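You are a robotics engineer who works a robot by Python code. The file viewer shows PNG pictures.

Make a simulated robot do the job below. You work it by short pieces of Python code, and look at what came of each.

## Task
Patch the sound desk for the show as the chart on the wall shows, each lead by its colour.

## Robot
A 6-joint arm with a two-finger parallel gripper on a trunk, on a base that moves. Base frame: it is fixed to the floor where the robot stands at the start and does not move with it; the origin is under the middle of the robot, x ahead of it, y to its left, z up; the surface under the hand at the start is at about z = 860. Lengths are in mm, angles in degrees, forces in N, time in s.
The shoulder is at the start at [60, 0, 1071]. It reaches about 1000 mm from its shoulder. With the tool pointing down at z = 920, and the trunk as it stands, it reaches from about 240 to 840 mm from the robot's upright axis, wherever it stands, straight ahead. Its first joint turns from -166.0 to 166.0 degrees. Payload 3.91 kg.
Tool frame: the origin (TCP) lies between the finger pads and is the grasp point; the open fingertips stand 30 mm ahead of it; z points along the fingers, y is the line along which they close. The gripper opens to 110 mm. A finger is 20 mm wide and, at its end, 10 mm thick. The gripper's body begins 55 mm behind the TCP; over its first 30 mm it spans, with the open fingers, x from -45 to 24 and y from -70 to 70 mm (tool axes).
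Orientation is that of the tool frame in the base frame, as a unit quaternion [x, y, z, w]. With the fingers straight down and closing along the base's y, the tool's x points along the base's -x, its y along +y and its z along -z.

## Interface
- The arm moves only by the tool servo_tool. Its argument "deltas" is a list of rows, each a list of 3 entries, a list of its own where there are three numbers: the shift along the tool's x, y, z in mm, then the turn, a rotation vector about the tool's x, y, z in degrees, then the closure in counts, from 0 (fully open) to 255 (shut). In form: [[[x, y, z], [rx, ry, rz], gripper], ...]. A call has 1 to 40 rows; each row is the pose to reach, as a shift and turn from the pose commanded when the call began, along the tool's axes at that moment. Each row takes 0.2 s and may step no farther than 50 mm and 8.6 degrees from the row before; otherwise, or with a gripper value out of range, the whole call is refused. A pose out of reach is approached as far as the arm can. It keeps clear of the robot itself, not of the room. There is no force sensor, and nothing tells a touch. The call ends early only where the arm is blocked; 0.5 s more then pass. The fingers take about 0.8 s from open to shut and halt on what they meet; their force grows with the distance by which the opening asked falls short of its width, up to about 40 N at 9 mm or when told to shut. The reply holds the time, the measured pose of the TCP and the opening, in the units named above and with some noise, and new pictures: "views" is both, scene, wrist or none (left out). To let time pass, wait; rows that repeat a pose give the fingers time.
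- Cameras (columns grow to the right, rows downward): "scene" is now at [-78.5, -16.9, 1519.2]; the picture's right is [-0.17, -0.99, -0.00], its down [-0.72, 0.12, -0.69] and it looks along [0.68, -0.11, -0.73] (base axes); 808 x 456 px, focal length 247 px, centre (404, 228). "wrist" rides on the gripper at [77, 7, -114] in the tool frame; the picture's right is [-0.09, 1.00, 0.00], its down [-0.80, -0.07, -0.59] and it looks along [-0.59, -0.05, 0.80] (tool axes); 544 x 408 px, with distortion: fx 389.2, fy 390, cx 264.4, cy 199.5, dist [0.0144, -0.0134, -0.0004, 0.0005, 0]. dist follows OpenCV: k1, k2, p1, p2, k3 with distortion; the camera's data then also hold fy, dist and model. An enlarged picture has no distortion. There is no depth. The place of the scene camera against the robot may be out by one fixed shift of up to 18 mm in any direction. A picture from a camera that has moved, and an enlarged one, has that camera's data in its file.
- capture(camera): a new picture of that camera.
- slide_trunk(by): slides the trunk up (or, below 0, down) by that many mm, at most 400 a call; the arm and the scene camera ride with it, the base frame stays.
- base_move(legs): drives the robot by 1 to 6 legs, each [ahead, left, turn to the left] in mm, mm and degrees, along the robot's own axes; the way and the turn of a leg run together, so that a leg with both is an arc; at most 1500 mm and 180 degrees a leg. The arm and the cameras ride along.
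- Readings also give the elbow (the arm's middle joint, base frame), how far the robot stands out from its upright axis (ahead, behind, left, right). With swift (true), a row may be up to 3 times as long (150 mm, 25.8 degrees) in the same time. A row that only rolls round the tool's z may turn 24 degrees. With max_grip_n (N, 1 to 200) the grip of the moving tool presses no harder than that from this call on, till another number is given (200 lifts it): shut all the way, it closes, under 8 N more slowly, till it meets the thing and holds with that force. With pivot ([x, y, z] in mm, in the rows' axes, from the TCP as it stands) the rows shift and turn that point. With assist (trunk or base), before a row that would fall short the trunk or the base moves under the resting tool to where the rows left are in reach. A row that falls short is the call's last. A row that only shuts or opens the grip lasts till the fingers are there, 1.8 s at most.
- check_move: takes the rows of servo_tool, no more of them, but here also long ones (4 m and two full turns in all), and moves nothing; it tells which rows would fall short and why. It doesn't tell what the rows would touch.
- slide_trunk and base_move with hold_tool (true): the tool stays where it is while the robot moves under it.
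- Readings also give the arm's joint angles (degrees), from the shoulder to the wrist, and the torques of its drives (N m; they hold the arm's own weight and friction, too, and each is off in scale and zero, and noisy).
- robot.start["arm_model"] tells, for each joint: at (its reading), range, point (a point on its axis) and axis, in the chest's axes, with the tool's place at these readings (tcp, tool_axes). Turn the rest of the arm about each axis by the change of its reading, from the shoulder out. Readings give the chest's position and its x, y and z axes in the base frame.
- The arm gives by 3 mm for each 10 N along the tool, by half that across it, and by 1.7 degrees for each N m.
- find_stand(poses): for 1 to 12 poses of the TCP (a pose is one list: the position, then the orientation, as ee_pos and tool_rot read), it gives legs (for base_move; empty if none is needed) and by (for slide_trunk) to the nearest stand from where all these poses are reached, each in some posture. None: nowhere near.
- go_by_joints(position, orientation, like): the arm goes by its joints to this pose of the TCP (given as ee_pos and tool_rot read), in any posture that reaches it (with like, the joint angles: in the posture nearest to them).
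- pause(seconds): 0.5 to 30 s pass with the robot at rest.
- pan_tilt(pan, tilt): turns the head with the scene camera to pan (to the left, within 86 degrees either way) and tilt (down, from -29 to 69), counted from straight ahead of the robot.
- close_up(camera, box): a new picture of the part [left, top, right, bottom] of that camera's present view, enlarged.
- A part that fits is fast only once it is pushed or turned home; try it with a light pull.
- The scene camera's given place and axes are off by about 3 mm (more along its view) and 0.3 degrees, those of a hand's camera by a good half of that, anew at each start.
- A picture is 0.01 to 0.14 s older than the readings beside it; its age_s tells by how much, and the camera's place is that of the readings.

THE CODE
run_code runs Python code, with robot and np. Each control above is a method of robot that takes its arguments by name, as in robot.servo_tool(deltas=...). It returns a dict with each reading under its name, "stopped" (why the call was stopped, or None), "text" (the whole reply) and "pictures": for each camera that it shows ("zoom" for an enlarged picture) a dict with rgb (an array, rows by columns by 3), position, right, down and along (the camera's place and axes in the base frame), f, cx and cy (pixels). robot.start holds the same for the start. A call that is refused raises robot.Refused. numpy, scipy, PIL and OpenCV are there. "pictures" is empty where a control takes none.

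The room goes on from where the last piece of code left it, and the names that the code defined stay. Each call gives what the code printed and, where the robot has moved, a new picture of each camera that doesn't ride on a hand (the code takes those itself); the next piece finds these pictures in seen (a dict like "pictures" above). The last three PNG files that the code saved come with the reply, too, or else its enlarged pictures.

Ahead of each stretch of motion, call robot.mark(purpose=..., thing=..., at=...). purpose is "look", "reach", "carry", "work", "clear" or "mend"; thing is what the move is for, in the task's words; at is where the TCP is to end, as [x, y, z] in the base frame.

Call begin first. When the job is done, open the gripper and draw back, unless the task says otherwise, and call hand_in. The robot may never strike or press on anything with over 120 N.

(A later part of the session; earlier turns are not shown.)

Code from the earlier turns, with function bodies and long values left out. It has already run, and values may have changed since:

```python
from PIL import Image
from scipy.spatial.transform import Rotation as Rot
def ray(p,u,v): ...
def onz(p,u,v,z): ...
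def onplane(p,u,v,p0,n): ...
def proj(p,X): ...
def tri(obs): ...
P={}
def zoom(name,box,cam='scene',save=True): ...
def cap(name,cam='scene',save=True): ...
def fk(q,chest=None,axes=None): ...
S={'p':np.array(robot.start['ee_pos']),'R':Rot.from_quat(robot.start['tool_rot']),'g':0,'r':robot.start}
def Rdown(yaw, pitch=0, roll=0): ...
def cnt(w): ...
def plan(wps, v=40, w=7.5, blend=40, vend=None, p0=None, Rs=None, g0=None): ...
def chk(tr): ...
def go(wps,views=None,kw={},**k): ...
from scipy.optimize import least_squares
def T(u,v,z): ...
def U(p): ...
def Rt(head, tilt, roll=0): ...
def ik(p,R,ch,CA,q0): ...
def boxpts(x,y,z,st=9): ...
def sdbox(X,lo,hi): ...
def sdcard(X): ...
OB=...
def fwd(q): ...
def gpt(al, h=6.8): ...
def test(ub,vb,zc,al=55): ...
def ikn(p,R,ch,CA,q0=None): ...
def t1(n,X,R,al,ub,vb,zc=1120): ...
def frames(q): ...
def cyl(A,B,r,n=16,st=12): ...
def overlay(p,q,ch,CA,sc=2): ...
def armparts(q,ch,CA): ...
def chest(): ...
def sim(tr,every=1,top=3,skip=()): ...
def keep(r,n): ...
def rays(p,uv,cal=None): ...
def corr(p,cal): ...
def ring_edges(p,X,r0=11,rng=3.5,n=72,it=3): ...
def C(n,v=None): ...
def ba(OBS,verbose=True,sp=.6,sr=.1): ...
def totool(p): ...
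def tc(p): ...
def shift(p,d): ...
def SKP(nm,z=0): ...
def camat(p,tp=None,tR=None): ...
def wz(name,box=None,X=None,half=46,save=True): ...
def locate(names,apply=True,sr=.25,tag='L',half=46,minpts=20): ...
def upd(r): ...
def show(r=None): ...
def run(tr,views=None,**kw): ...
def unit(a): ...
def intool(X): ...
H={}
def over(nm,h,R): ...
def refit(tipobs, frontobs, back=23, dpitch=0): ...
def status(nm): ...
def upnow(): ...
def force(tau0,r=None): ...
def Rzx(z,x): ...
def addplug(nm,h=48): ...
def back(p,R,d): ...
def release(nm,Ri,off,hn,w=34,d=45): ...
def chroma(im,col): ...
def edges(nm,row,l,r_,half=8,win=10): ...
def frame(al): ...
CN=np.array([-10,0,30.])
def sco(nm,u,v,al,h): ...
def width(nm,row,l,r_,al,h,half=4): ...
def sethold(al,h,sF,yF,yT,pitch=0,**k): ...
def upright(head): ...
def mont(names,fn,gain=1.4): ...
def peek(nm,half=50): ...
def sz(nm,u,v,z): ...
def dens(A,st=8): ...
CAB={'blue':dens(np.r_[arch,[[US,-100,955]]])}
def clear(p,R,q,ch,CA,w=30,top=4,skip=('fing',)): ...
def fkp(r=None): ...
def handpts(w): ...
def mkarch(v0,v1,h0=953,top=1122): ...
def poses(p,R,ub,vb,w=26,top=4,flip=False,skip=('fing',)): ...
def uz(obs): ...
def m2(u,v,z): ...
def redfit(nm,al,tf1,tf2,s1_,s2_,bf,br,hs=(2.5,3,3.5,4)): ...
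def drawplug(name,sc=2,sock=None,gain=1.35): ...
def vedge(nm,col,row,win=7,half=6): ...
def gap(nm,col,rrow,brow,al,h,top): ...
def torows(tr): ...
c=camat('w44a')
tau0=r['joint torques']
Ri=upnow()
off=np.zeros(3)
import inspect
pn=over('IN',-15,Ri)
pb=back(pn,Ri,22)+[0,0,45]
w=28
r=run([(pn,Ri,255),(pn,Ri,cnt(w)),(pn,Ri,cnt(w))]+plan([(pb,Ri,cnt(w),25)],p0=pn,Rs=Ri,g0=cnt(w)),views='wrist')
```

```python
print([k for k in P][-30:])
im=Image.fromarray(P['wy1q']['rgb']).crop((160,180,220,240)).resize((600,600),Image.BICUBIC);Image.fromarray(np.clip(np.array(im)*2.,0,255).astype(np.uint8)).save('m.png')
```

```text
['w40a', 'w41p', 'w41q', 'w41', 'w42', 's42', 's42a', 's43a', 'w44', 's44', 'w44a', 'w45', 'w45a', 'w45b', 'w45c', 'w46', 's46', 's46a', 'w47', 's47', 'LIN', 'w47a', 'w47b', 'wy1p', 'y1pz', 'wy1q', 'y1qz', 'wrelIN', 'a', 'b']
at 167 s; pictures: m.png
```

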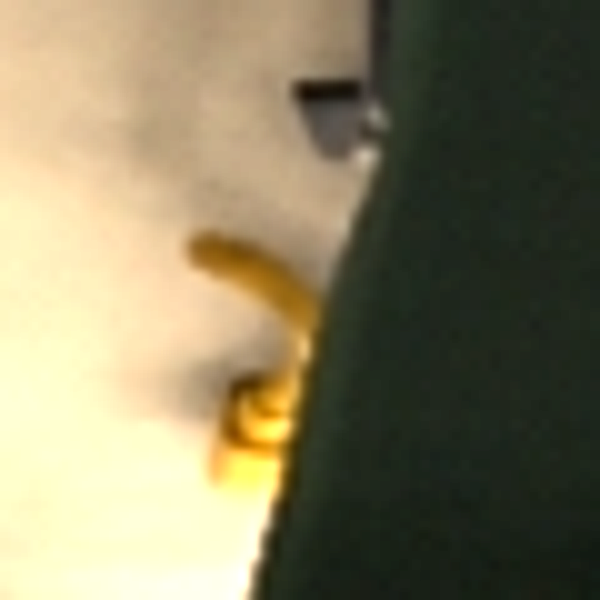

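```python
c=camat('wy1q',P['wy1q']['tp']+[0,0,-1],P['wy1q']['tR'])
def px(a,b): return 160+a/10-.5,180+b/10-.5
for a,b,z in [(255,378,860),(255,380,861),(245,450,872),(245,485,872),(215,470,872),(265,415,866)]:
    print((a,b,z),U(onz(c,*px(a,b),z)).round(1))
print(U(c['position']))
# cable triangulation of the bend between two pics
c2=camat('wrelIN')
def tri(obs):
    A=np.zeros((3,3));b=np.zeros(3)
    for cc,u,v in obs:
        o,d=ray(cc,u,v);d=unit(d);M=np.eye(3)-np.outer(d,d);A+=M;b+=M@o
    return U(np.linalg.solve(A,b))
print(tri([(c,*px(200,252)),(c2,165+165/544*60-.5,135+210/544*60-.5)]))
```

```text
(255, 378, 860) [751.2 -95.6 860. ]
(255, 380, 861) [750.8 -98.8 861. ]
(245, 450, 872) [ 751.3 -104.2  872. ]
(245, 485, 872) [754.3 -80.1 872. ]
(215, 470, 872) [757.1 -91.1 872. ]
(265, 415, 866) [749.4 -98.9 866. ]
[ 682.4 -632.1  983.1]
[ 742.6 -215.3  873.2]
at 167 s; pictures: none, as the robot has not moved
```

```python
Hs=dict(H)
for tilt in (46,52,58):
    Rg=Rt(-95,tilt);pg=T(752,-92,860.4)-Rg.apply(CN)
    print('grasp',tilt,poses(pg,Rg,64,-167,w=28,top=6))
for al in (46,52,58):
    sethold(al,5.9,18.4,0,0,l=14)
    for head in (-110,-120,-130,-140,-150,-160):
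        R=upright(head);print(al,head,poses(over('PHONES',-14,R),R,64,-167,w=12,top=5,skip=()))
H.update(Hs)
```

```text
grasp 46 (array([ 4., 69., 56., 52., 66., 63.]), [(2, 'bulge', 'intf'), (10, 'body', 'pIN3'), (19, 'body', '~green'), (23, 'body', 'pIN1'), (26, 'fend', 'chart'), (30, 'fend', 'wall')])
grasp 52 (array([ 6., 71., 55., 57., 70., 60.]), [(-3, 'body', 'intf'), (10, 'body', 'pIN3'), (20, 'body', '~green'), (24, 'fend', 'chart'), (28, 'fend', 'wall'), (29, 'bulge', 'table')])
grasp 58 (array([ 8., 73., 54., 62., 74., 57.]), [(-11, 'body', 'intf'), (9, 'body', 'pIN3'), (19, 'body', '~green'), (19, 'bulge', 'table'), (23, 'fend', 'chart'), (27, 'fend', 'wall')])
46 -110 (array([ -7.,  63.,  74., -41.,  71., 140.]), [(1, 'body', '~green'), (2, 'fend', '~blue'), (5, 'fing', 'intf'), (10, 'body', 'pIN3'), (31, 'fing', 'pDATA')])
46 -120 (array([ -6.,  66.,  67., -35.,  79., 143.]), [(-1, 'body', '~green'), (3, 'fore', '~blue'), (5, 'fing', 'intf'), (8, 'body', 'pIN3'), (29, 'fing', 'pDATA')])
46 -130 (array([ -4.,  68.,  61., -30.,  86., 146.]), [(1, 'fore', '~blue'), (5, 'fing', 'intf'), (5, 'fore', '~green'), (8, 'body', 'pIN3'), (18, 'wr6', 'chart')])
46 -140 (array([ -3.,  70.,  55., -25.,  92., 150.]), [(-1, 'wr6', 'chart'), (1, 'fore', '~green'), (3, 'wr6', 'wall'), (5, 'fing', 'intf'), (18, 'body', 'pIN3')])
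46 -150 (array([ -1.,  72.,  49., -20.,  98., 155.]), [(-14, 'wr6', 'chart'), (-11, 'wr6', 'wall'), (3, 'fore', '~green'), (5, 'fing', 'intf'), (25, 'fing', 'pDATA')])
46 -160 (array([  1.,  74.,  44., -15., 103., 161.]), [(-24, 'wr6', 'chart'), (-20, 'wr6', 'wall'), (5, 'fing', 'intf'), (10, 'fore', '~green'), (25, 'fing', 'pDATA')])
52 -110 (array([ -5.,  61.,  75., -37.,  67., 137.]), [(1, 'body', '~green'), (1, 'fore', '~blue'), (6, 'fing', 'intf'), (20, 'body', 'pIN3'), (31, 'fing', 'pDATA')])
52 -120 (array([ -4.,  63.,  69., -32.,  74., 141.]), [(0, 'body', '~green'), (1, 'fore', '~blue'), (6, 'fing', 'intf'), (17, 'body', 'pIN3'), (29, 'fing', 'pDATA')])
52 -130 (array([ -3.,  65.,  63., -27.,  81., 145.]), [(3, 'fore', '~green'), (6, 'fing', 'intf'), (14, 'fore', '~blue'), (16, 'body', 'pIN3'), (27, 'fing', 'pDATA')])
52 -140 (array([ -2.,  67.,  58., -22.,  87., 150.]), [(4, 'fore', '~green'), (6, 'fing', 'intf'), (10, 'cam', 'chart'), (14, 'cam', 'wall'), (21, 'body', 'pIN3')])
52 -150 (array([ -0.,  69.,  53., -18.,  92., 155.]), [(-5, 'cam', 'chart'), (-1, 'cam', 'wall'), (6, 'fing', 'intf'), (10, 'fore', '~green'), (25, 'fing', 'pDATA')])
52 -160 (array([  2.,  71.,  49., -13.,  97., 161.]), [(-15, 'cam', 'chart'), (-11, 'cam', 'wall'), (6, 'fing', 'intf'), (22, 'fore', '~green'), (25, 'fing', 'pDATA')])
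58 -110 (array([ -4.,  59.,  76., -33.,  63., 134.]), [(0, 'fore', '~blue'), (1, 'fend', '~green'), (8, 'fing', 'intf'), (29, 'body', 'pIN3'), (31, 'fing', 'pDATA')])
58 -120 (array([ -3.,  61.,  71., -28.,  70., 138.]), [(1, 'body', '~green'), (8, 'fing', 'intf'), (10, 'fore', '~blue'), (26, 'body', 'pIN3'), (29, 'fing', 'pDATA')])
58 -130 (array([ -2.,  63.,  66., -24.,  75., 143.]), [(4, 'fore', '~green'), (8, 'fing', 'intf'), (25, 'body', 'pIN3'), (26, 'fore', '~blue'), (27, 'fing', 'pDATA')])
58 -140 (array([ -1.,  64.,  61., -20.,  81., 149.]), [(5, 'fore', '~green'), (8, 'fing', 'intf'), (16, 'cam', 'chart'), (20, 'cam', 'wall'), (26, 'fing', 'pDATA')])
58 -150 (array([  1.,  66.,  57., -16.,  86., 155.]), [(2, 'cam', 'chart'), (5, 'cam', 'wall'), (8, 'fing', 'intf'), (19, 'fore', '~green'), (25, 'fing', 'pDATA')])
58 -160 (array([  2.,  67.,  53., -12.,  90., 161.]), [(-8, 'cam', 'chart'), (-4, 'cam', 'wall'), (8, 'fing', 'intf'), (25, 'fing', 'pDATA'), (32, 'fore', '~green')])
at 167 s; pictures: none, as the robot has not moved
```

```python
def poly(pts,st=10):
    pts=np.array(pts,float);o=[]
    for a,b in zip(pts[:-1],pts[1:]):
        n=max(2,int(np.linalg.norm(b-a)/st));o+=list(np.linspace(a,b,n))
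    return np.array(o)
CAB['yel']=poly([(669.5,-480,945),(667,-470,975),(668,-440,1000),(678,-390,1008),(700,-320,975),(730,-250,915),(743,-215,875),(745,-160,864)])
for head in(-80,-85,-90,-95):
    Rg=Rt(head,47);pg=T(752,-92,860.4)-Rg.apply(CN);print(head,poses(pg,Rg,64,-167,w=28,top=5))
Rg=Rt(-88,47);pg=T(752,-92,860.4)-Rg.apply(CN);pp=back(pg,Rg,25)+[0,0,55];print(U(pg),U(pp))
R1=S['R'];rel=(R1.inv()*Rg).as_rotvec(degrees=True);print(rel)
zf=Rg.apply([0,0,1]);z0=R1.apply([0,0,1])
def Rroll(f,ang):
    ax=np.cross(z0,zf);a=np.arcsin(np.linalg.norm(ax));Q=Rot.from_rotvec(unit(ax)*a*f)
    return Q*R1*Rot.from_euler('z',ang*f,degrees=True)
ang=((Rroll(1,0).inv()*Rg).as_rotvec(degrees=True)[2])%360;print(ang)
wp=[(T(680,-505,1050),Rroll(.08,ang),cnt(28)),(T(705,-420,1095),Rroll(.4,ang)),(T(735,-310,1100),Rroll(.72,ang)),(T(752,-205,1055),Rroll(.97,ang)),(pp,Rg,cnt(28),25)]
tr=plan(wp,v=40,w=8);print(len(tr));sim(tr,2,4)
```

```text
-80 (array([ 4., 73., 47., 46., 79., 59.]), [(-9, 'fend', 'chart'), (-6, 'fend', 'wall'), (3, 'body', 'intf'), (20, 'fore', '~green'), (25, 'body', 'lip')])
-85 (array([ 4., 72., 50., 48., 75., 60.]), [(2, 'fend', 'chart'), (3, 'body', 'intf'), (6, 'fend', 'wall'), (21, 'fore', '~green'), (26, 'bulge', '~yel')])
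-90 (array([ 5., 70., 53., 51., 71., 62.]), [(3, 'body', 'intf'), (15, 'fend', 'chart'), (18, 'fend', 'wall'), (19, 'body', 'pIN3'), (22, 'fore', '~green')])
-95 (array([ 5., 69., 56., 53., 67., 63.]), [(2, 'bulge', 'intf'), (10, 'body', 'pIN3'), (20, 'body', '~green'), (24, 'body', 'pIN1'), (26, 'fend', 'chart')])
[ 752.5 -107.1  888.2] [ 753.2 -125.4  960.2]
[  13.3    5.  -174.3]
185.17834948948712
30
0 [ 674. -513. 1009.] e=0 [  35.   70.   30.   29.  106. -130.] [(24, 'fing', '~yel'), (34, 'fing', '~red'), (40, 'fing', 'pIN'), (56, 'wr6', 'rwall')]
2 [ 680. -502. 1046.] e=0 [  34.   68.   29.   30.  109. -114.] [(45, 'fing', '~yel'), (58, 'fing', '~red'), (65, 'wr6', 'rwall'), (71, 'fend', 'wall')]
4 [ 687. -481. 1063.] e=0 [ 33.  66.  30.  32. 109. -96.] [(44, 'fing', '~yel'), (65, 'fing', '~red'), (66, 'fend', 'wall'), (69, 'fend', 'chart')]
6 [ 694. -459. 1074.] e=0 [ 31.  64.  32.  33. 108. -79.] [(49, 'fing', '~yel'), (61, 'fend', 'chart'), (62, 'fend', 'wall'), (69, 'fing', '~red')]
8 [ 700. -436. 1086.] e=0 [ 30.  62.  33.  35. 108. -62.] [(54, 'fing', '~yel'), (58, 'fend', 'wall'), (62, 'fend', 'chart'), (77, 'fing', '~red')]
10 [ 707. -412. 1095.] e=0 [ 28.  61.  35.  36. 106. -44.] [(55, 'fend', 'wall'), (56, 'fing', '~yel'), (63, 'fend', 'chart'), (79, 'fing', '~red')]
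12 [ 715. -383. 1097.] e=0 [ 26.  60.  37.  37. 105. -27.] [(48, 'fend', 'wall'), (56, 'fing', '~yel'), (59, 'fend', 'chart'), (81, 'fing', '~red')]
14 [ 723. -354. 1098.] e=0 [ 23.  59.  39.  39. 103. -10.] [(43, 'fend', 'wall'), (55, 'fend', 'chart'), (68, 'fing', '~yel'), (86, 'fing', '~red')]
16 [ 731. -325. 1099.] e=0 [ 21.  58.  41.  40. 101.   7.] [(38, 'fend', 'wall'), (48, 'bulge', 'chart'), (82, 'fing', '~yel'), (101, 'fing', '~red')]
18 [ 738. -293. 1093.] e=0 [19. 57. 43. 41. 98. 23.] [(33, 'fend', 'wall'), (41, 'body', 'chart'), (88, 'fing', '~yel'), (92, 'fing', '~green')]
20 [ 744. -257. 1077.] e=0 [16. 57. 46. 43. 94. 39.] [(28, 'fend', 'wall'), (31, 'fend', 'chart'), (61, 'fing', '~green'), (94, 'body', '~yel')]
22 [ 749. -222. 1062.] e=0 [13. 57. 48. 44. 90. 55.] [(21, 'fend', 'chart'), (24, 'fend', 'wall'), (51, 'fing', '~green'), (92, 'fing', 'pIN3')]
24 [ 752. -188. 1035.] e=0 [10. 59. 50. 45. 86. 63.] [(18, 'fend', 'chart'), (21, 'fend', 'wall'), (40, 'body', '~green'), (76, 'fing', 'pIN3')]
26 [ 753. -157.  998.] e=0 [ 8. 61. 52. 47. 81. 64.] [(15, 'fend', 'chart'), (19, 'fend', 'wall'), (27, 'body', '~green'), (62, 'fing', 'pIN1')]
28 [ 753. -130.  965.] e=0 [ 5. 63. 53. 48. 77. 65.] [(13, 'fend', 'chart'), (17, 'fend', 'wall'), (29, 'body', '~green'), (38, 'fing', 'intf')]
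29 [ 753. -125.  960.] e=0 [ 5. 64. 53. 48. 77. 65.] [(13, 'fend', 'chart'), (17, 'fend', 'wall'), (29, 'body', '~green'), (33, 'fing', 'intf')]
at 167 s; pictures: none, as the robot has not moved
```

```python
Rg=Rt(-92,46);pg=T(752,-92,860.4)-Rg.apply(CN);pp=back(pg,Rg,25)+[0,0,50]
zf=Rg.apply([0,0,1]);ang=((Rroll(1,0).inv()*Rg).as_rotvec(degrees=True)[2])%360;print(ang)
wp=[(T(680,-505,1045),Rroll(.08,ang),cnt(28)),(T(703,-420,1080),Rroll(.4,ang)),(T(733,-310,1080),Rroll(.72,ang)),(T(750,-205,1040),Rroll(.97,ang)),(pp,Rg,cnt(28),25)]
tr=plan(wp,v=40,w=8);print(len(tr));sim(tr,4,3)
robot.mark(purpose='reach',thing='second yellow plug',at=list(pg))
r=run(tr,views='wrist');keep(r,'50')
mont(['w50'],'m.png',1.6)
```

```text
188.18226180026224
30
0 [ 674. -513. 1008.] e=0 [  35.   70.   30.   29.  106. -130.] [(24, 'fing', '~yel'), (33, 'fing', '~red'), (39, 'fing', 'pIN')]
4 [ 686. -482. 1054.] e=0 [ 33.  66.  31.  32. 108. -97.] [(38, 'fing', '~yel'), (59, 'fing', '~red'), (68, 'fend', 'wall')]
8 [ 698. -438. 1073.] e=0 [ 30.  62.  35.  34. 105. -63.] [(43, 'fing', '~yel'), (61, 'fend', 'chart'), (62, 'fend', 'wall')]
12 [ 712. -385. 1080.] e=0 [ 26.  60.  40.  37. 101. -29.] [(40, 'fing', '~yel'), (54, 'fend', 'wall'), (56, 'fend', 'chart')]
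16 [ 728. -328. 1080.] e=0 [22. 58. 44. 40. 97.  5.] [(45, 'fend', 'wall'), (48, 'fend', 'chart'), (64, 'fing', '~yel')]
20 [ 741. -262. 1062.] e=0 [16. 57. 49. 43. 90. 38.] [(34, 'fend', 'chart'), (37, 'fend', 'wall'), (61, 'fing', '~green')]
24 [ 750. -192. 1027.] e=0 [11. 58. 53. 46. 82. 64.] [(27, 'fend', 'chart'), (31, 'fend', 'wall'), (34, 'body', '~green')]
28 [ 751. -129.  961.] e=0 [ 5. 62. 56. 49. 73. 66.] [(22, 'body', '~green'), (24, 'fend', 'chart'), (28, 'fend', 'wall')]
29 [ 751. -125.  956.] e=0 [ 5. 63. 56. 49. 72. 66.] [(22, 'body', '~green'), (24, 'fend', 'chart'), (28, 'fend', 'wall')]
t 173.7 est [ 750.9 -124.6  955.8] read-est [ 0.7 -2.9  2. ] [-0.1 -0.1 -0.3] grip 27.6 stopped None 
 q [5.1, 62.4, 0.0, 56.5, 48.9, 72.2, 66.4] tau [0.4, -29.89, -1.92, -6.73, 0.13, 0.38, -0.02] chest z 1118.1
at 174 s; pictures: scene, w50.png, m.png
```

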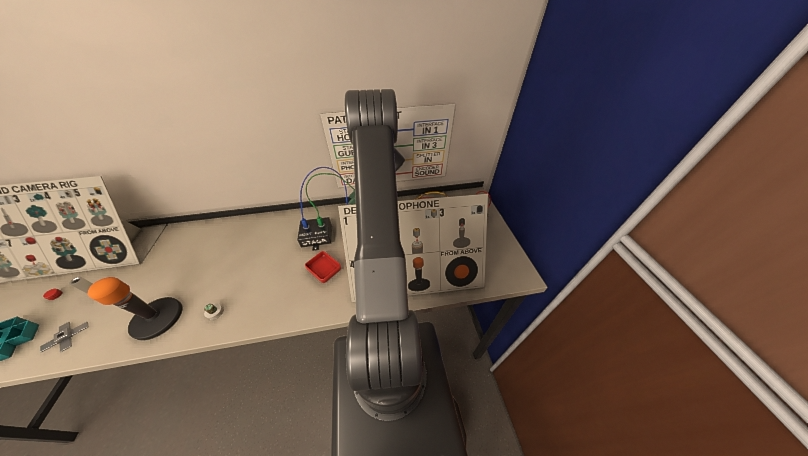

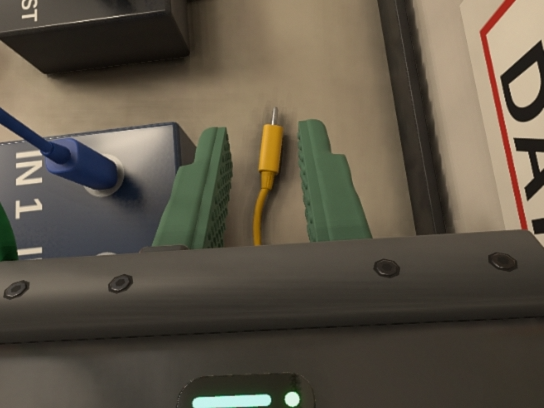

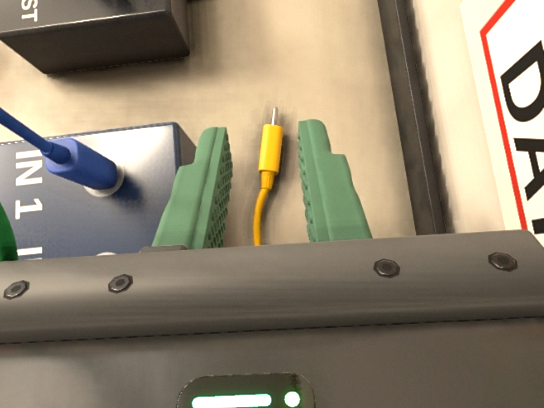

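```python
wz('w50a',[204,98,340,200]);wz('w50b',[60,110,196,212])
c=camat('w50a')
Image.fromarray(P['w50a']['rgb']).resize((1088,2*P['w50a']['rgb'].shape[0]),Image.BICUBIC).save('m.png')
```

```text
at 174 s; pictures: w50a.png, w50b.png, m.png
```

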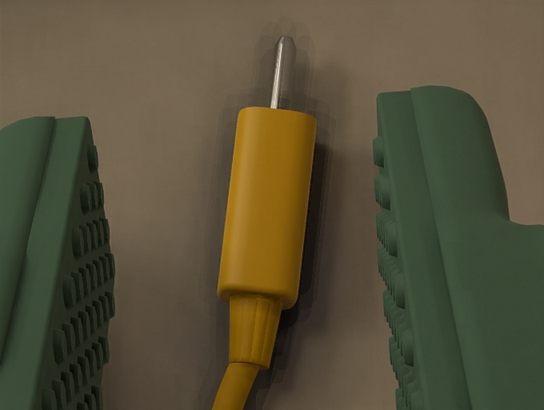

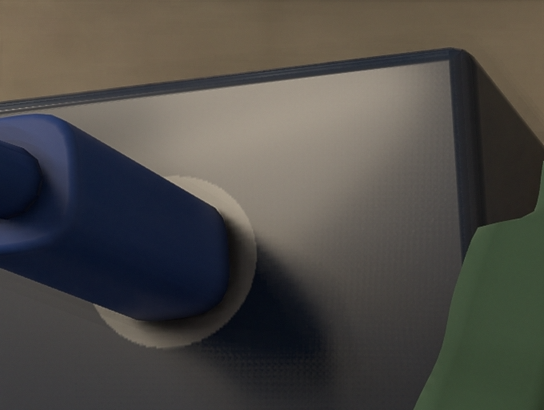

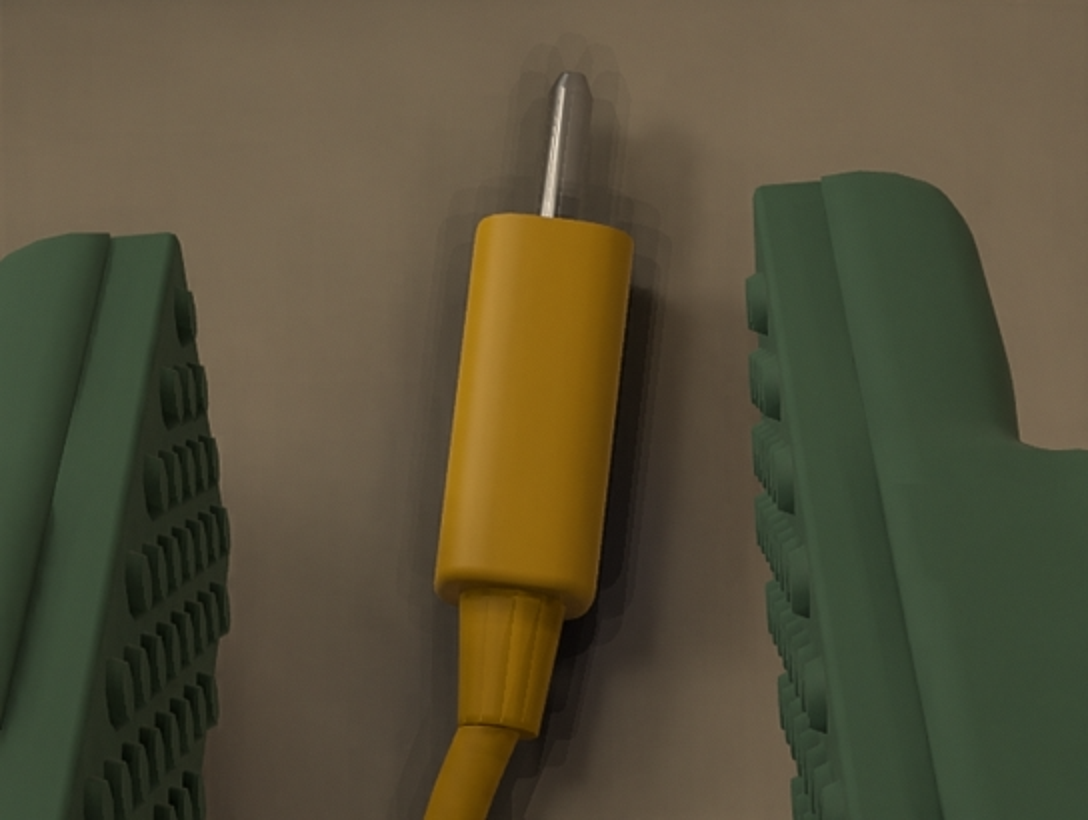

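```python
c=camat('w50a')
A=m2(556,219,871.5);B=m2(518,578,871.5);Tp=m2(570,73,866)
print('front',A,'rear',B,'tip',Tp,'len',np.linalg.norm(A-B))
for l,r_ in(((474,240),(633,255)),((436,570),(598,590))):
    a=m2(*l,869);b=m2(*r_,869);print(a,b,(a+b)/2,np.linalg.norm(a-b))
c=camat('w50b')
print('corner',U(onz(c,462,50,905)),'ring pts',[U(onz(c,a,b,905)).round(1) for a,b in((257,250),(175,176),(165,348),(95,305))])
print('fk',fkp(),'est',U(S['p']),'read',U(S['mp']))
pts=np.array([U(onz(c,a,b,905))[:2] for a,b in((257,250),(175,176),(165,348),(95,305),(235,200),(235,315))])
s=least_squares(lambda x:np.hypot(*(pts-x[:2]).T)-x[2],[669,-100,11]);print(s.x,s.fun)
```

```text
front [756.1 -71.4 871.5] rear [750.6 -98.2 871.5] tip [758.3 -57.9 866. ] len 27.300554931226287
[749.8 -71.4 869. ] [761.5 -74.  869. ] [755.6 -72.7 869. ] 11.941093027548913
[744.6 -96.3 869. ] [756.3 -99.1 869. ] [750.4 -97.7 869. ] 12.002547187369208
corner [706.8 -76.3 905. ] ring pts [array([679.3, -99.5, 905. ]), array([669. , -88.7, 905. ]), array([ 667.1, -110.7,  905. ]), array([ 658.3, -104.3,  905. ])]
fk [ 751.5 -126.5  957.3] est [ 750.9 -124.6  955.8] read [ 751.5 -127.5  957.8]
[668.3 -99.7  11. ] [-0.   0.1  0.  -0.  -0.1  0. ]
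at 174 s; pictures: none, as the robot has not moved
```

```python
d=unit((A-B)*[1,1,0]);C=A-17*d
for head in(-92,-94,-96,-98):
    Rg=Rt(head,46);pg=T(C[0]+1,C[1],860.4)-Rg.apply(CN);print(head,poses(pg,Rg,64,-167,w=28,top=5))
Rg=Rt(-95,46);pg=T(C[0]+.3,C[1],860.6)-Rg.apply(CN)
tau0=S['r']['joint torques']
tr=plan([(pg+[0,0,14]-Rg.apply([0,0,3]),Rg,cnt(26),22),(pg,Rg,cnt(26),8)],v=22);sim(tr,2,4)
r=run(tr,views='wrist');keep(r,'51');force(tau0)
wz('w51a',[204,78,340,180])
```

```text
-92 (array([ 4., 70., 54., 51., 68., 63.]), [(4, 'body', 'intf'), (17, 'body', 'pIN3'), (18, 'fend', 'chart'), (19, 'fore', '~green'), (22, 'fend', 'wall')])
-94 (array([ 4., 69., 55., 52., 67., 64.]), [(4, 'body', 'intf'), (14, 'body', 'pIN3'), (18, 'fore', '~green'), (23, 'body', 'pIN1'), (23, 'fend', 'chart')])
-96 (array([ 4., 69., 57., 52., 65., 64.]), [(2, 'bulge', 'intf'), (11, 'body', 'pIN3'), (18, 'fore', '~green'), (21, 'body', 'pIN1'), (27, 'fend', 'chart')])
-98 (array([ 4., 68., 58., 53., 63., 65.]), [(0, 'bulge', 'intf'), (9, 'body', 'pIN3'), (16, 'fore', '~green'), (19, 'body', 'pIN1'), (29, 'bulge', '~yel')])
0 [ 751. -123.  951.] e=0 [ 5. 63. 57. 49. 72. 66.] [(21, 'body', '~green'), (24, 'fend', 'chart'), (25, 'fing', 'intf'), (28, 'fend', 'wall')]
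2 [ 751. -110.  919.] e=0 [ 4. 66. 57. 51. 68. 65.] [(14, 'fing', 'intf'), (17, 'body', 'pIN3'), (18, 'body', '~green'), (26, 'fend', 'chart')]
4 [ 752. -104.  896.] e=0 [ 3. 68. 57. 52. 66. 64.] [(4, 'bulge', 'intf'), (8, 'fing', 'table'), (11, 'body', 'pIN3'), (19, 'body', '~green')]
6 [ 752. -103.  889.] e=0 [ 3. 68. 57. 52. 65. 64.] [(1, 'fing', 'table'), (3, 'bulge', 'intf'), (12, 'body', 'pIN3'), (19, 'fore', '~green')]
t 175.6 est [ 751.7 -102.6  888.6] read-est [ 1.5 -2.9  1.4] [-0.1  0.1 -0.2] grip 26.7 stopped None 
 q [3.4, 68.3, 0.0, 57.0, 52.2, 65.4, 63.9] tau [0.2, -30.71, -1.99, -6.23, 0.19, 0.3, 0.04] chest z 1118.1
force on hand (u,v,z) [-0.04 -0.47  0.6 ] res [ 0.09 -1.19  0.36  0.05 -0.06  0.06]
at 176 s; pictures: scene, w51.png, w51a.png
```

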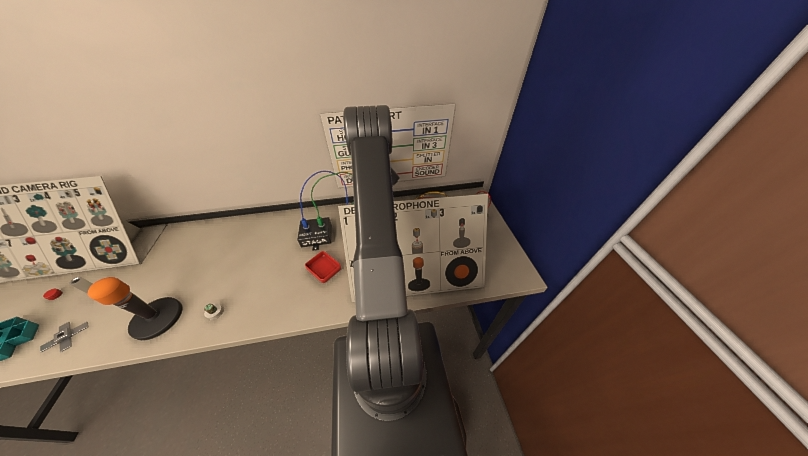

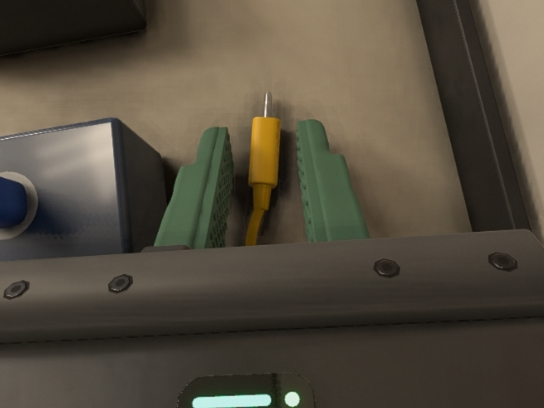

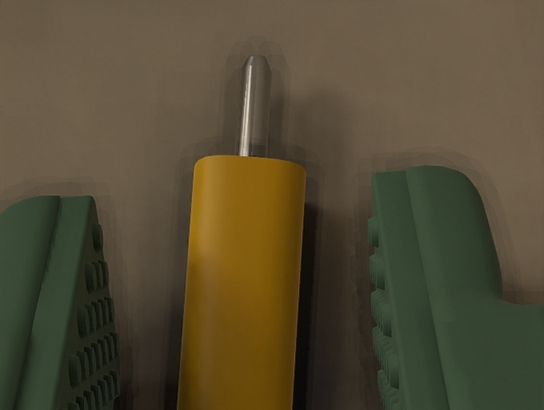

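```python
wz('w51b',[204,105,340,207])
for h in (4,5,6):
    print(h,'front',sco('w51a',250,156,46,h+6),'tip',sco('w51a',256,55,46,h),'w',width('w51a',230,190,302,46,h+2))
```

```text
4 front (18.09, 1.76) tip (31.91, 2.93) w (11.95, 0.67, 11.5)
5 front (17.69, 1.79) tip (31.44, 2.95) w (11.87, 0.7, 11.2)
6 front (17.3, 1.83) tip (30.98, 2.98) w (11.8, 0.74, 10.8)
at 176 s; pictures: w51b.png
```

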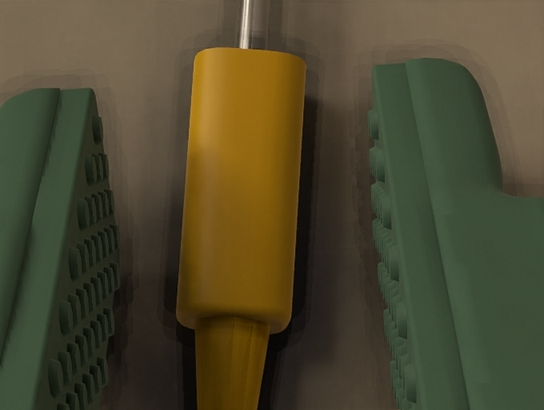

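```python
for h in (4,5,6):
    print(h,sco('w51b',250,vedge('w51b',250,47),46,h+6)[0]-sco('w51b',237,313,46,h+6)[0])
pg2=pg+[0,0,-1.2]
r=run([(pg2,Rg,cnt(20)),(pg2,Rg,255),(pg2,Rg,255),(pg2,Rg,255)],views='wrist');keep(r,'52');force(tau0)
wz('w52a',[204,78,340,180]);wz('w52b',[204,105,340,207])
```

```text
4 27.799999999999997
5 27.630000000000003
6 27.439999999999998
t 177.5 est [ 751.7 -102.6  887.4] read-est [ 0.8 -1.2  1.4] [ 0.1  0.2 -0.1] grip 10.9 stopped None 
 q [3.3, 68.3, 0.0, 56.9, 52.3, 65.4, 64.0] tau [0.37, -30.06, -1.95, -6.2, 0.11, 0.32, 0.02] chest z 1118.1
force on hand (u,v,z) [ 0.13 -0.24  0.8 ] res [ 0.13 -0.7   0.27  0.05 -0.04  0.04]
at 178 s; pictures: scene, w52.png, w52a.png, w52b.png
```

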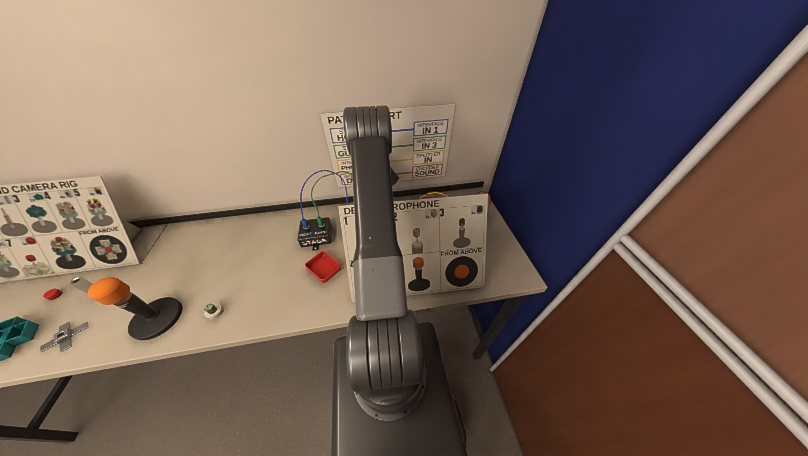

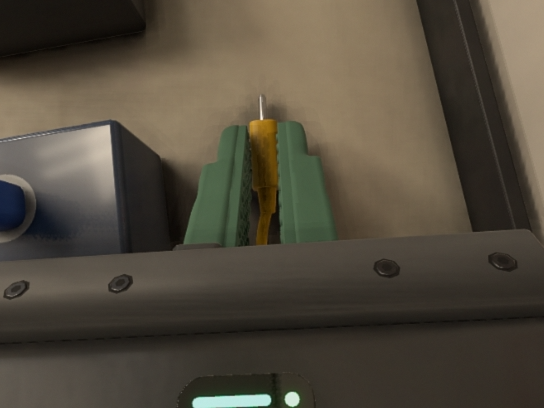

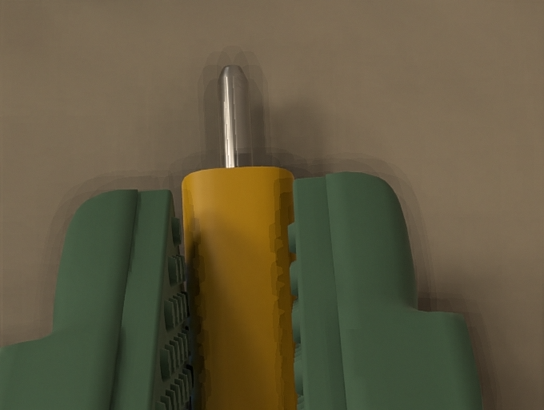

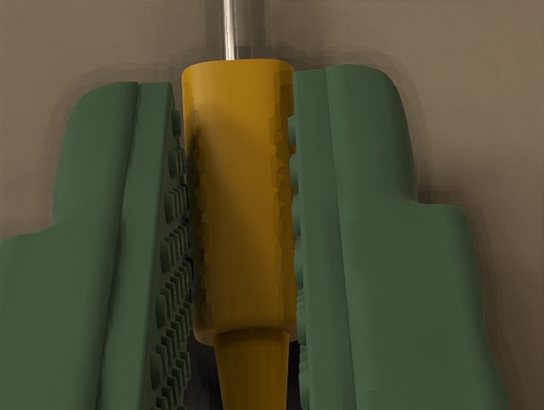

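```python
for h in (4.5,5.3,6):
    f=sco('w52a',238,vedge('w52a',238,168),46,h+6);t=sco('w52a',232,vedge('w52a',232,66,half=3),46,h);rr=sco('w52b',248,326,46,h+6)
    print(h,'front',f,'tip',t,'len',f[0]-rr[0],'w',width('w52a',185,183,294,46,h),'pin',width('w52a',100,220,248,46,h),width('w52a',150,221,251,46,h))
```

```text
4.5 front (16.83, 0.47) tip (30.85, 0.27) len 28.07 w (11.84, -0.05, 17.1) pin (1.24, 0.31, 26.7) (3.04, 0.42, 21.0)
5.3 front (16.53, 0.5) tip (30.48, 0.31) len 27.93 w (11.78, -0.02, 16.8) pin (1.23, 0.34, 26.4) (3.02, 0.45, 20.7)
6 front (16.25, 0.53) tip (30.16, 0.34) len 27.79 w (11.73, 0.02, 16.6) pin (1.23, 0.38, 26.1) (3.01, 0.48, 20.4)
at 178 s; pictures: none, as the robot has not moved
```

```python
sethold(46,5.7,16.35,.3,.3,l=14)
CAB.pop('yel',None)
for head in(-128,-131,-134,-137):
    R=upright(head)
    print(head,poses(over('PHONES',12,R),R,64,-167,w=12,top=5,skip=('fing',)));print('    ',poses(over('PHONES',-14,R),R,64,-167,w=12,top=5,skip=('fing',)))
Ri=upright(-132);ph=over('PHONES',12,Ri);print(U(ph),U(Ri.apply([0,0,1])))
wp=[(T(753,-118,925),Rt(-95,42),255,18),(T(748,-205,975),Rt(-100,8),255),(T(715,-272,990),Rt(-120,-25)),(ph+[0,0,10],Ri),(ph,Ri,255,8)]
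tr=plan(wp,v=35,w=7.5);print(len(tr));sim(tr,1,4)
print([U(p+R.apply(H['F']+H['d']*14)).round().tolist() for p,R,g in tr])
```

```text
-128 (array([ -5.,  65.,  62., -31.,  86., 144.]), [(3, 'fore', '~green'), (7, 'fore', '~blue'), (22, 'wr6', 'chart'), (26, 'wr6', 'wall'), (32, 'body', 'pIN3')])
     (array([ -5.,  68.,  62., -31.,  84., 145.]), [(3, 'fore', '~blue'), (4, 'body', '~green'), (6, 'body', 'pIN3'), (22, 'wr6', 'chart'), (25, 'wr6', 'wall')])
-131 (array([ -4.,  66.,  60., -29.,  88., 145.]), [(1, 'fore', '~green'), (12, 'fore', '~blue'), (16, 'wr6', 'chart'), (19, 'wr6', 'wall'), (32, 'body', 'pIN3')])
     (array([ -4.,  69.,  60., -29.,  86., 147.]), [(2, 'fore', '~blue'), (2, 'fore', '~green'), (6, 'body', 'pIN3'), (16, 'wr6', 'chart'), (19, 'wr6', 'wall')])
-134 (array([ -4.,  67.,  59., -28.,  90., 147.]), [(4, 'fore', '~green'), (10, 'wr6', 'chart'), (14, 'wr6', 'wall'), (18, 'fore', '~blue'), (32, 'body', 'pIN3')])
     (array([ -4.,  69.,  58., -28.,  88., 148.]), [(0, 'fore', '~green'), (7, 'fore', '~blue'), (9, 'body', 'pIN3'), (10, 'wr6', 'chart'), (13, 'wr6', 'wall')])
-137 (array([ -3.,  68.,  57., -26.,  92., 148.]), [(4, 'fore', '~green'), (5, 'wr6', 'chart'), (8, 'wr6', 'wall'), (23, 'fore', '~blue'), (34, 'body', 'pIN3')])
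     (array([ -3.,  70.,  57., -26.,  90., 149.]), [(5, 'fore', '~green'), (5, 'wr6', 'chart'), (8, 'wr6', 'wall'), (12, 'fore', '~blue'), (13, 'body', 'pIN3')])
[ 684.2 -283.2  962. ] [-0.5 -0.5 -0.7]
19
0 [ 752. -104.  892.] e=0 [ 3. 68. 57. 52. 65. 64.] [(4, 'bulge', 'intf'), (4, 'fing', 'table'), (12, 'body', 'pIN3'), (20, 'body', '~green')]
1 [ 752. -109.  903.] e=0 [ 3. 67. 57. 50. 65. 65.] [(12, 'bulge', 'intf'), (13, 'body', 'pIN3'), (15, 'fing', 'table'), (19, 'body', '~green')]
2 [ 753. -117.  918.] e=0 [ 3. 65. 58. 47. 65. 68.] [(19, 'body', 'pIN3'), (19, 'body', '~green'), (27, 'fing', 'intf'), (28, 'fend', 'chart')]
3 [ 752. -130.  931.] e=0 [ 3. 62. 59. 42. 64. 72.] [(19, 'body', '~green'), (22, 'body', 'pIN3'), (32, 'fend', 'chart'), (33, 'fing', 'intf')]
4 [ 751. -148.  942.] e=0 [ 2. 60. 60. 35. 63. 77.] [(19, 'body', '~green'), (28, 'body', 'pIN3'), (33, 'body', 'chart'), (33, 'fing', 'intf')]
5 [ 750. -166.  952.] e=0 [ 1. 58. 61. 27. 61. 83.] [(19, 'body', '~green'), (33, 'body', 'chart'), (35, 'fing', 'intf'), (37, 'body', 'wall')]
6 [ 749. -184.  963.] e=0 [ 0. 57. 62. 19. 61. 89.] [(20, 'body', '~green'), (33, 'body', 'chart'), (37, 'body', 'wall'), (39, 'fing', 'intf')]
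7 [ 747. -201.  972.] e=0 [-0. 56. 62. 11. 61. 95.] [(20, 'body', '~green'), (34, 'body', 'chart'), (38, 'body', 'wall'), (44, 'fing', 'intf')]
8 [ 743. -215.  977.] e=0 [ -1.  55.  63.   4.  61. 102.] [(19, 'body', '~green'), (37, 'body', 'chart'), (40, 'body', 'wall'), (47, 'fing', 'intf')]
9 [ 737. -228.  980.] e=0 [ -2.  55.  64.  -3.  63. 110.] [(17, 'body', '~green'), (38, 'body', 'chart'), (42, 'body', 'wall'), (48, 'fing', 'intf')]
10 [ 731. -240.  983.] e=0 [ -3.  56.  64.  -9.  65. 117.] [(16, 'body', '~green'), (39, 'cam', 'chart'), (43, 'body', 'wall'), (49, 'fing', 'intf')]
11 [ 725. -253.  986.] e=0 [ -3.  56.  65. -14.  68. 123.] [(16, 'body', '~green'), (34, 'cam', 'chart'), (38, 'cam', 'wall'), (50, 'fing', 'intf')]
12 [ 718. -265.  988.] e=0 [ -3.  57.  64. -19.  71. 129.] [(17, 'body', '~green'), (30, 'cam', 'chart'), (33, 'cam', 'wall'), (51, 'fing', 'intf')]
13 [ 710. -273.  987.] e=0 [ -4.  59.  64. -23.  76. 134.] [(17, 'body', '~green'), (26, 'cam', 'chart'), (29, 'cam', 'wall'), (48, 'fore', '~blue')]
14 [ 701. -277.  982.] e=0 [ -4.  61.  63. -25.  81. 139.] [(14, 'body', '~green'), (23, 'cam', 'chart'), (27, 'cam', 'wall'), (37, 'fore', '~blue')]
15 [ 691. -281.  976.] e=0 [ -5.  63.  62. -27.  86. 143.] [(4, 'fore', '~green'), (19, 'wr6', 'chart'), (23, 'wr6', 'wall'), (26, 'fore', '~blue')]
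16 [ 686. -283.  969.] e=0 [ -5.  65.  61. -28.  88. 146.] [(-1, 'fore', '~green'), (15, 'wr6', 'chart'), (18, 'wr6', 'wall'), (19, 'fore', '~blue')]
17 [ 684. -283.  964.] e=0 [ -5.  66.  61. -29.  89. 146.] [(2, 'fore', '~green'), (14, 'wr6', 'chart'), (15, 'fore', '~blue'), (17, 'wr6', 'wall')]
18 [ 684. -283.  962.] e=0 [ -5.  66.  61. -29.  89. 146.] [(1, 'fore', '~green'), (14, 'fore', '~blue'), (14, 'wr6', 'chart'), (17, 'wr6', 'wall')]
[[756.0, -60.0, 869.0], [756.0, -65.0, 880.0], [757.0, -74.0, 893.0], [757.0, -89.0, 902.0], [756.0, -110.0, 908.0], [755.0, -133.0, 914.0], [754.0, -156.0, 921.0], [751.0, -178.0, 927.0], [746.0, -198.0, 930.0], [740.0, -216.0, 931.0], [732.0, -233.0, 933.0], [725.0, -251.0, 935.0], [716.0, -268.0, 938.0], [706.0, -280.0, 937.0], [693.0, -288.0, 933.0], [679.0, -295.0, 929.0], [672.0, -299.0, 924.0], [669.0, -300.0, 919.0], [669.0, -300.0, 917.0]]
at 178 s; pictures: none, as the robot has not moved
```

```python
Ri=upright(-132.5);ph=over('PHONES',12,Ri)
wp=[(T(753,-118,925),Rt(-95,42),255,18),(T(748,-205,972),Rt(-100,8),255),(T(715,-272,985),Rt(-120,-25)),(ph+[0,0,9],Ri),(ph,Ri,255,8)]
robot.mark(purpose='carry',thing='second yellow plug to INTERFACE PHONES',at=list(over('PHONES',-14,Ri)))
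r=run(plan(wp,v=35,w=7.5),views='wrist');keep(r,'53')
mont(['w53'],'m.png',1.8)
```

```text
t 181.6 est [ 684.4 -283.3  962. ] read-est [-1.4 -1.9  1.1] [ 0.3  0.2 -0.2] grip 10.9 stopped None 
 q [-4.6, 65.8, 0.0, 60.2, -28.1, 89.2, 146.2] tau [0.6, -29.75, -2.02, -6.18, -1.23, 0.58, -0.03] chest z 1118.1
at 182 s; pictures: scene, w53.png, m.png
```

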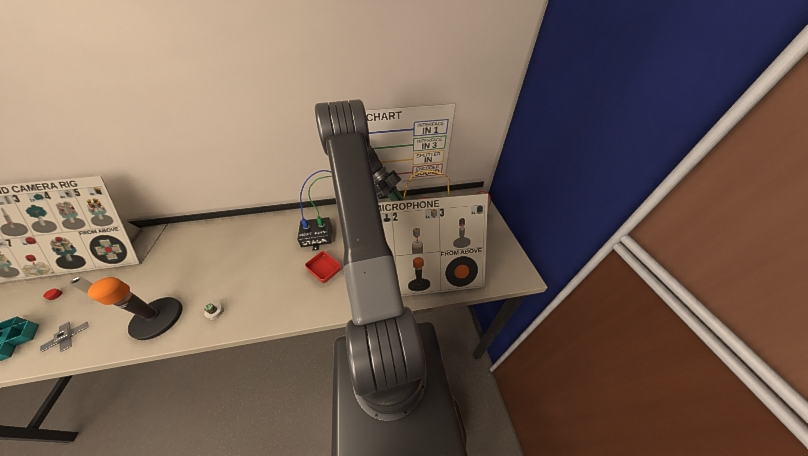

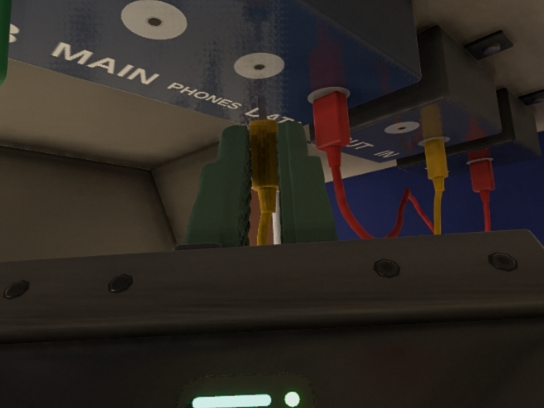

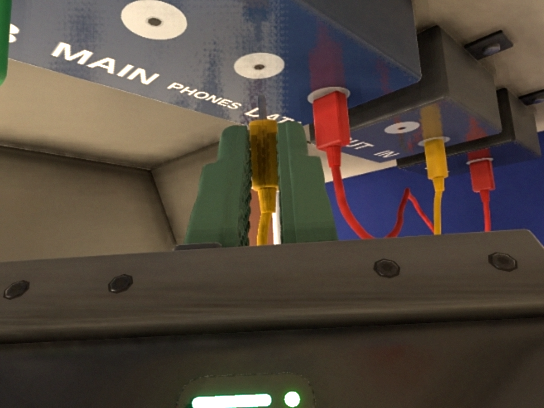

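```python
tau0=S['r']['joint torques']
locate(['PHONES','MAIN','OUT'],half=50,sr=.15)
status('PHONES')
wz('w53a',[204,40,324,130]);wz('w53b',[204,78,340,180],save=False);wz('w53c',[204,105,340,207],save=False)
mont(['w53b','w53c'],'m.png',2.5)
drawplug('w53a',sock='PHONES',gain=2.2)
```

```text
PHONES seen at [0.53, 1.17] r 10.95 n 72
  MAIN seen at [1.0, 0.77] r 10.83 n 60
  OUT seen at [-0.75, -0.62] r 11.22 n 72
locate d [ 1.02 -0.24  1.37] rot [ 0.56 -0.05 -0.17] sd [0.11 0.05 0.08 0.02 0.05 0.03] rms mm 0.069
tip - socket [ 1.01  0.24 13.19] lean deg [0.05 0.56] F [ 5.46  0.3  37.8 ] d [69.47  0.   71.93]
at 182 s; pictures: m.png, w53a.png
```

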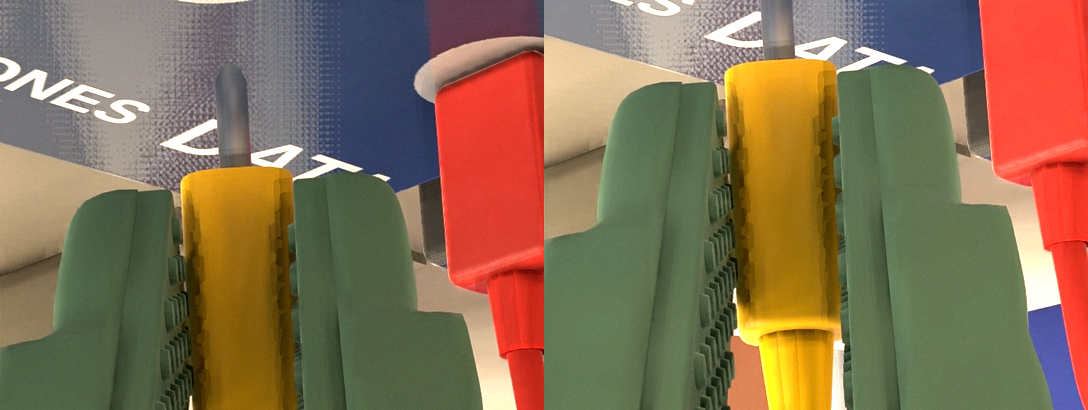

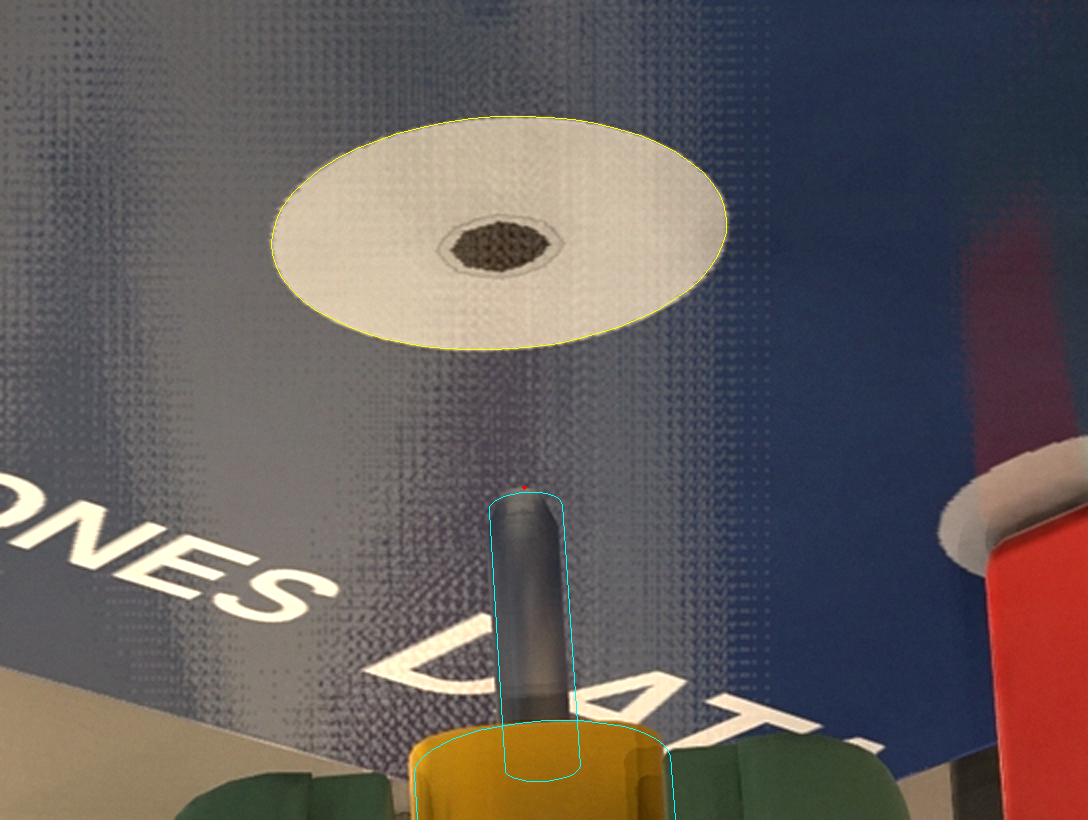

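```python
sethold(46,5.7,16.35,.05,.08,l=14)
Ri=upnow();off=np.zeros(3)
robot.mark(purpose='work',thing='yellow plug into INTERFACE PHONES',at=list(over('PHONES',-21.5,Ri)))
r=run([(over('PHONES',h,Ri),Ri,255) for h in(8,3.5,1,-1.5,-4,-4)],views='wrist');keep(r,'54')
force(tau0)
wz('w54a',[210,62,314,140])
drawplug('w54a',sock='PHONES',gain=2.2)
```

```text
t 183.1 est [ 684.6 -283.6  946. ] read-est [-0.2 -1.3  0.9] [-0.2  0.2  0.1] grip 10.9 stopped None 
 q [-4.7, 67.6, 0.0, 59.8, -28.4, 88.4, 147.1] tau [0.87, -28.02, -2.05, -5.83, -1.22, 0.2, 0.06] chest z 1118.5
force on hand (u,v,z) [-0.39  1.16  2.38] res [-0.31  0.53  0.11 -0.05  0.    0.08]
at 183 s; pictures: scene, w54.png, w54a.png
```

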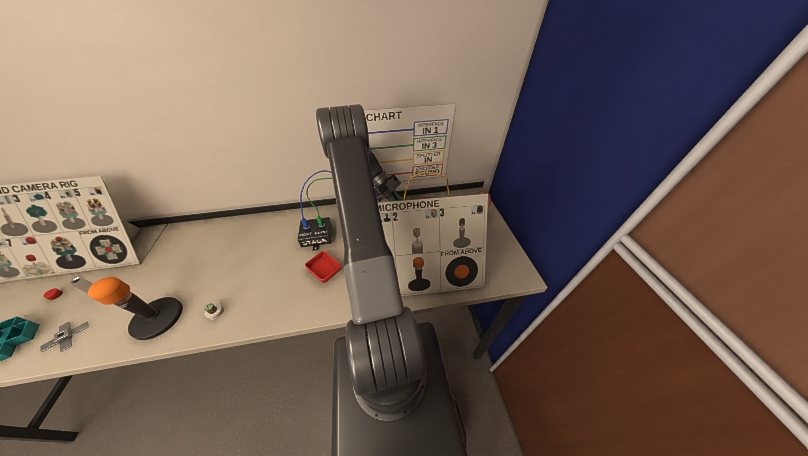

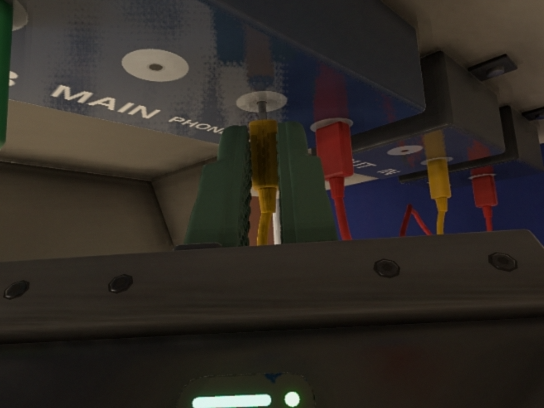

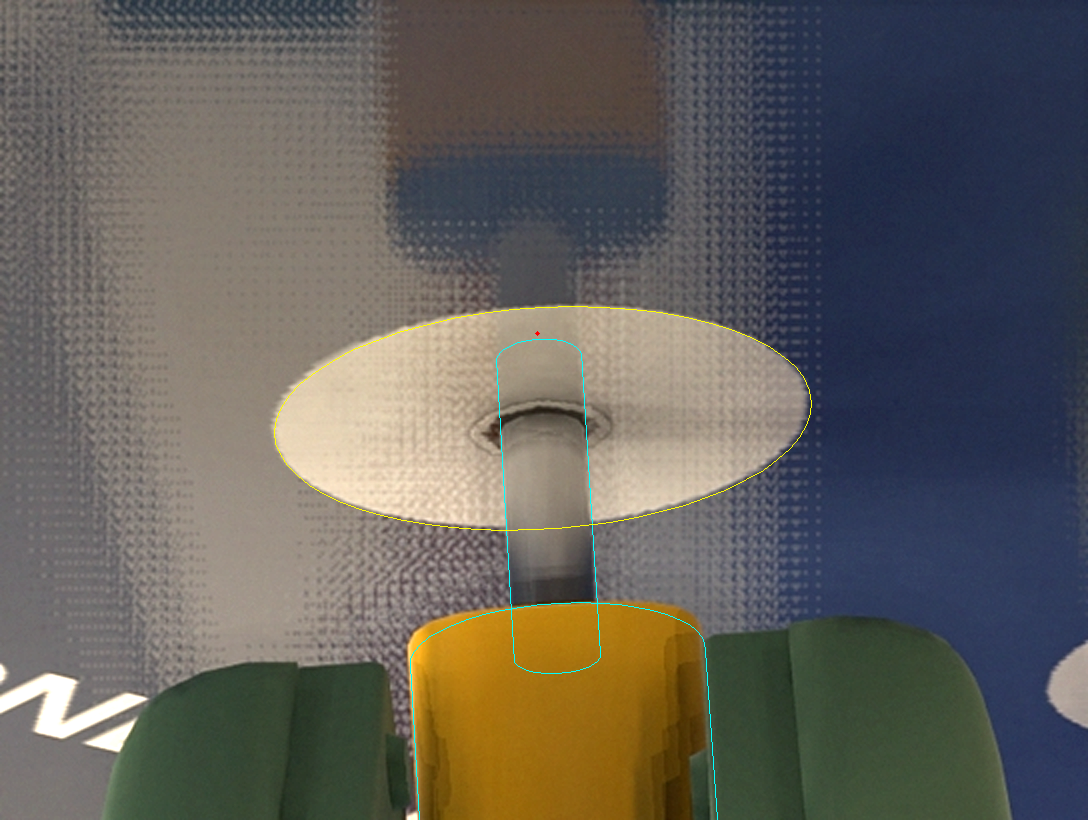

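```python
r=run([(over('PHONES',h,Ri),Ri,255) for h in(-8,-11,-14,-17,-19.5,-21.5,-21.5)],views='wrist');keep(r,'55')
force(tau0)
wz('w55a',[215,85,315,160]);mont(['w55a'],'m.png',2)
```

```text
t 184.6 est [ 684.6 -283.6  928.5] read-est [ 0.4 -1.4  8.5] [-1.1  0.7 -0.2] grip 10.9 stopped None 
 q [-4.8, 69.2, 0.0, 59.0, -28.8, 88.5, 147.8] tau [0.12, -19.15, -1.92, -3.89, 1.13, -2.62, 0.03] chest z 1118.2
force on hand (u,v,z) [-1.89  0.19 19.86] res [-0.32  0.44  0.14 -0.06 -0.    0.05]
at 185 s; pictures: scene, w55.png, w55a.png, m.png
```

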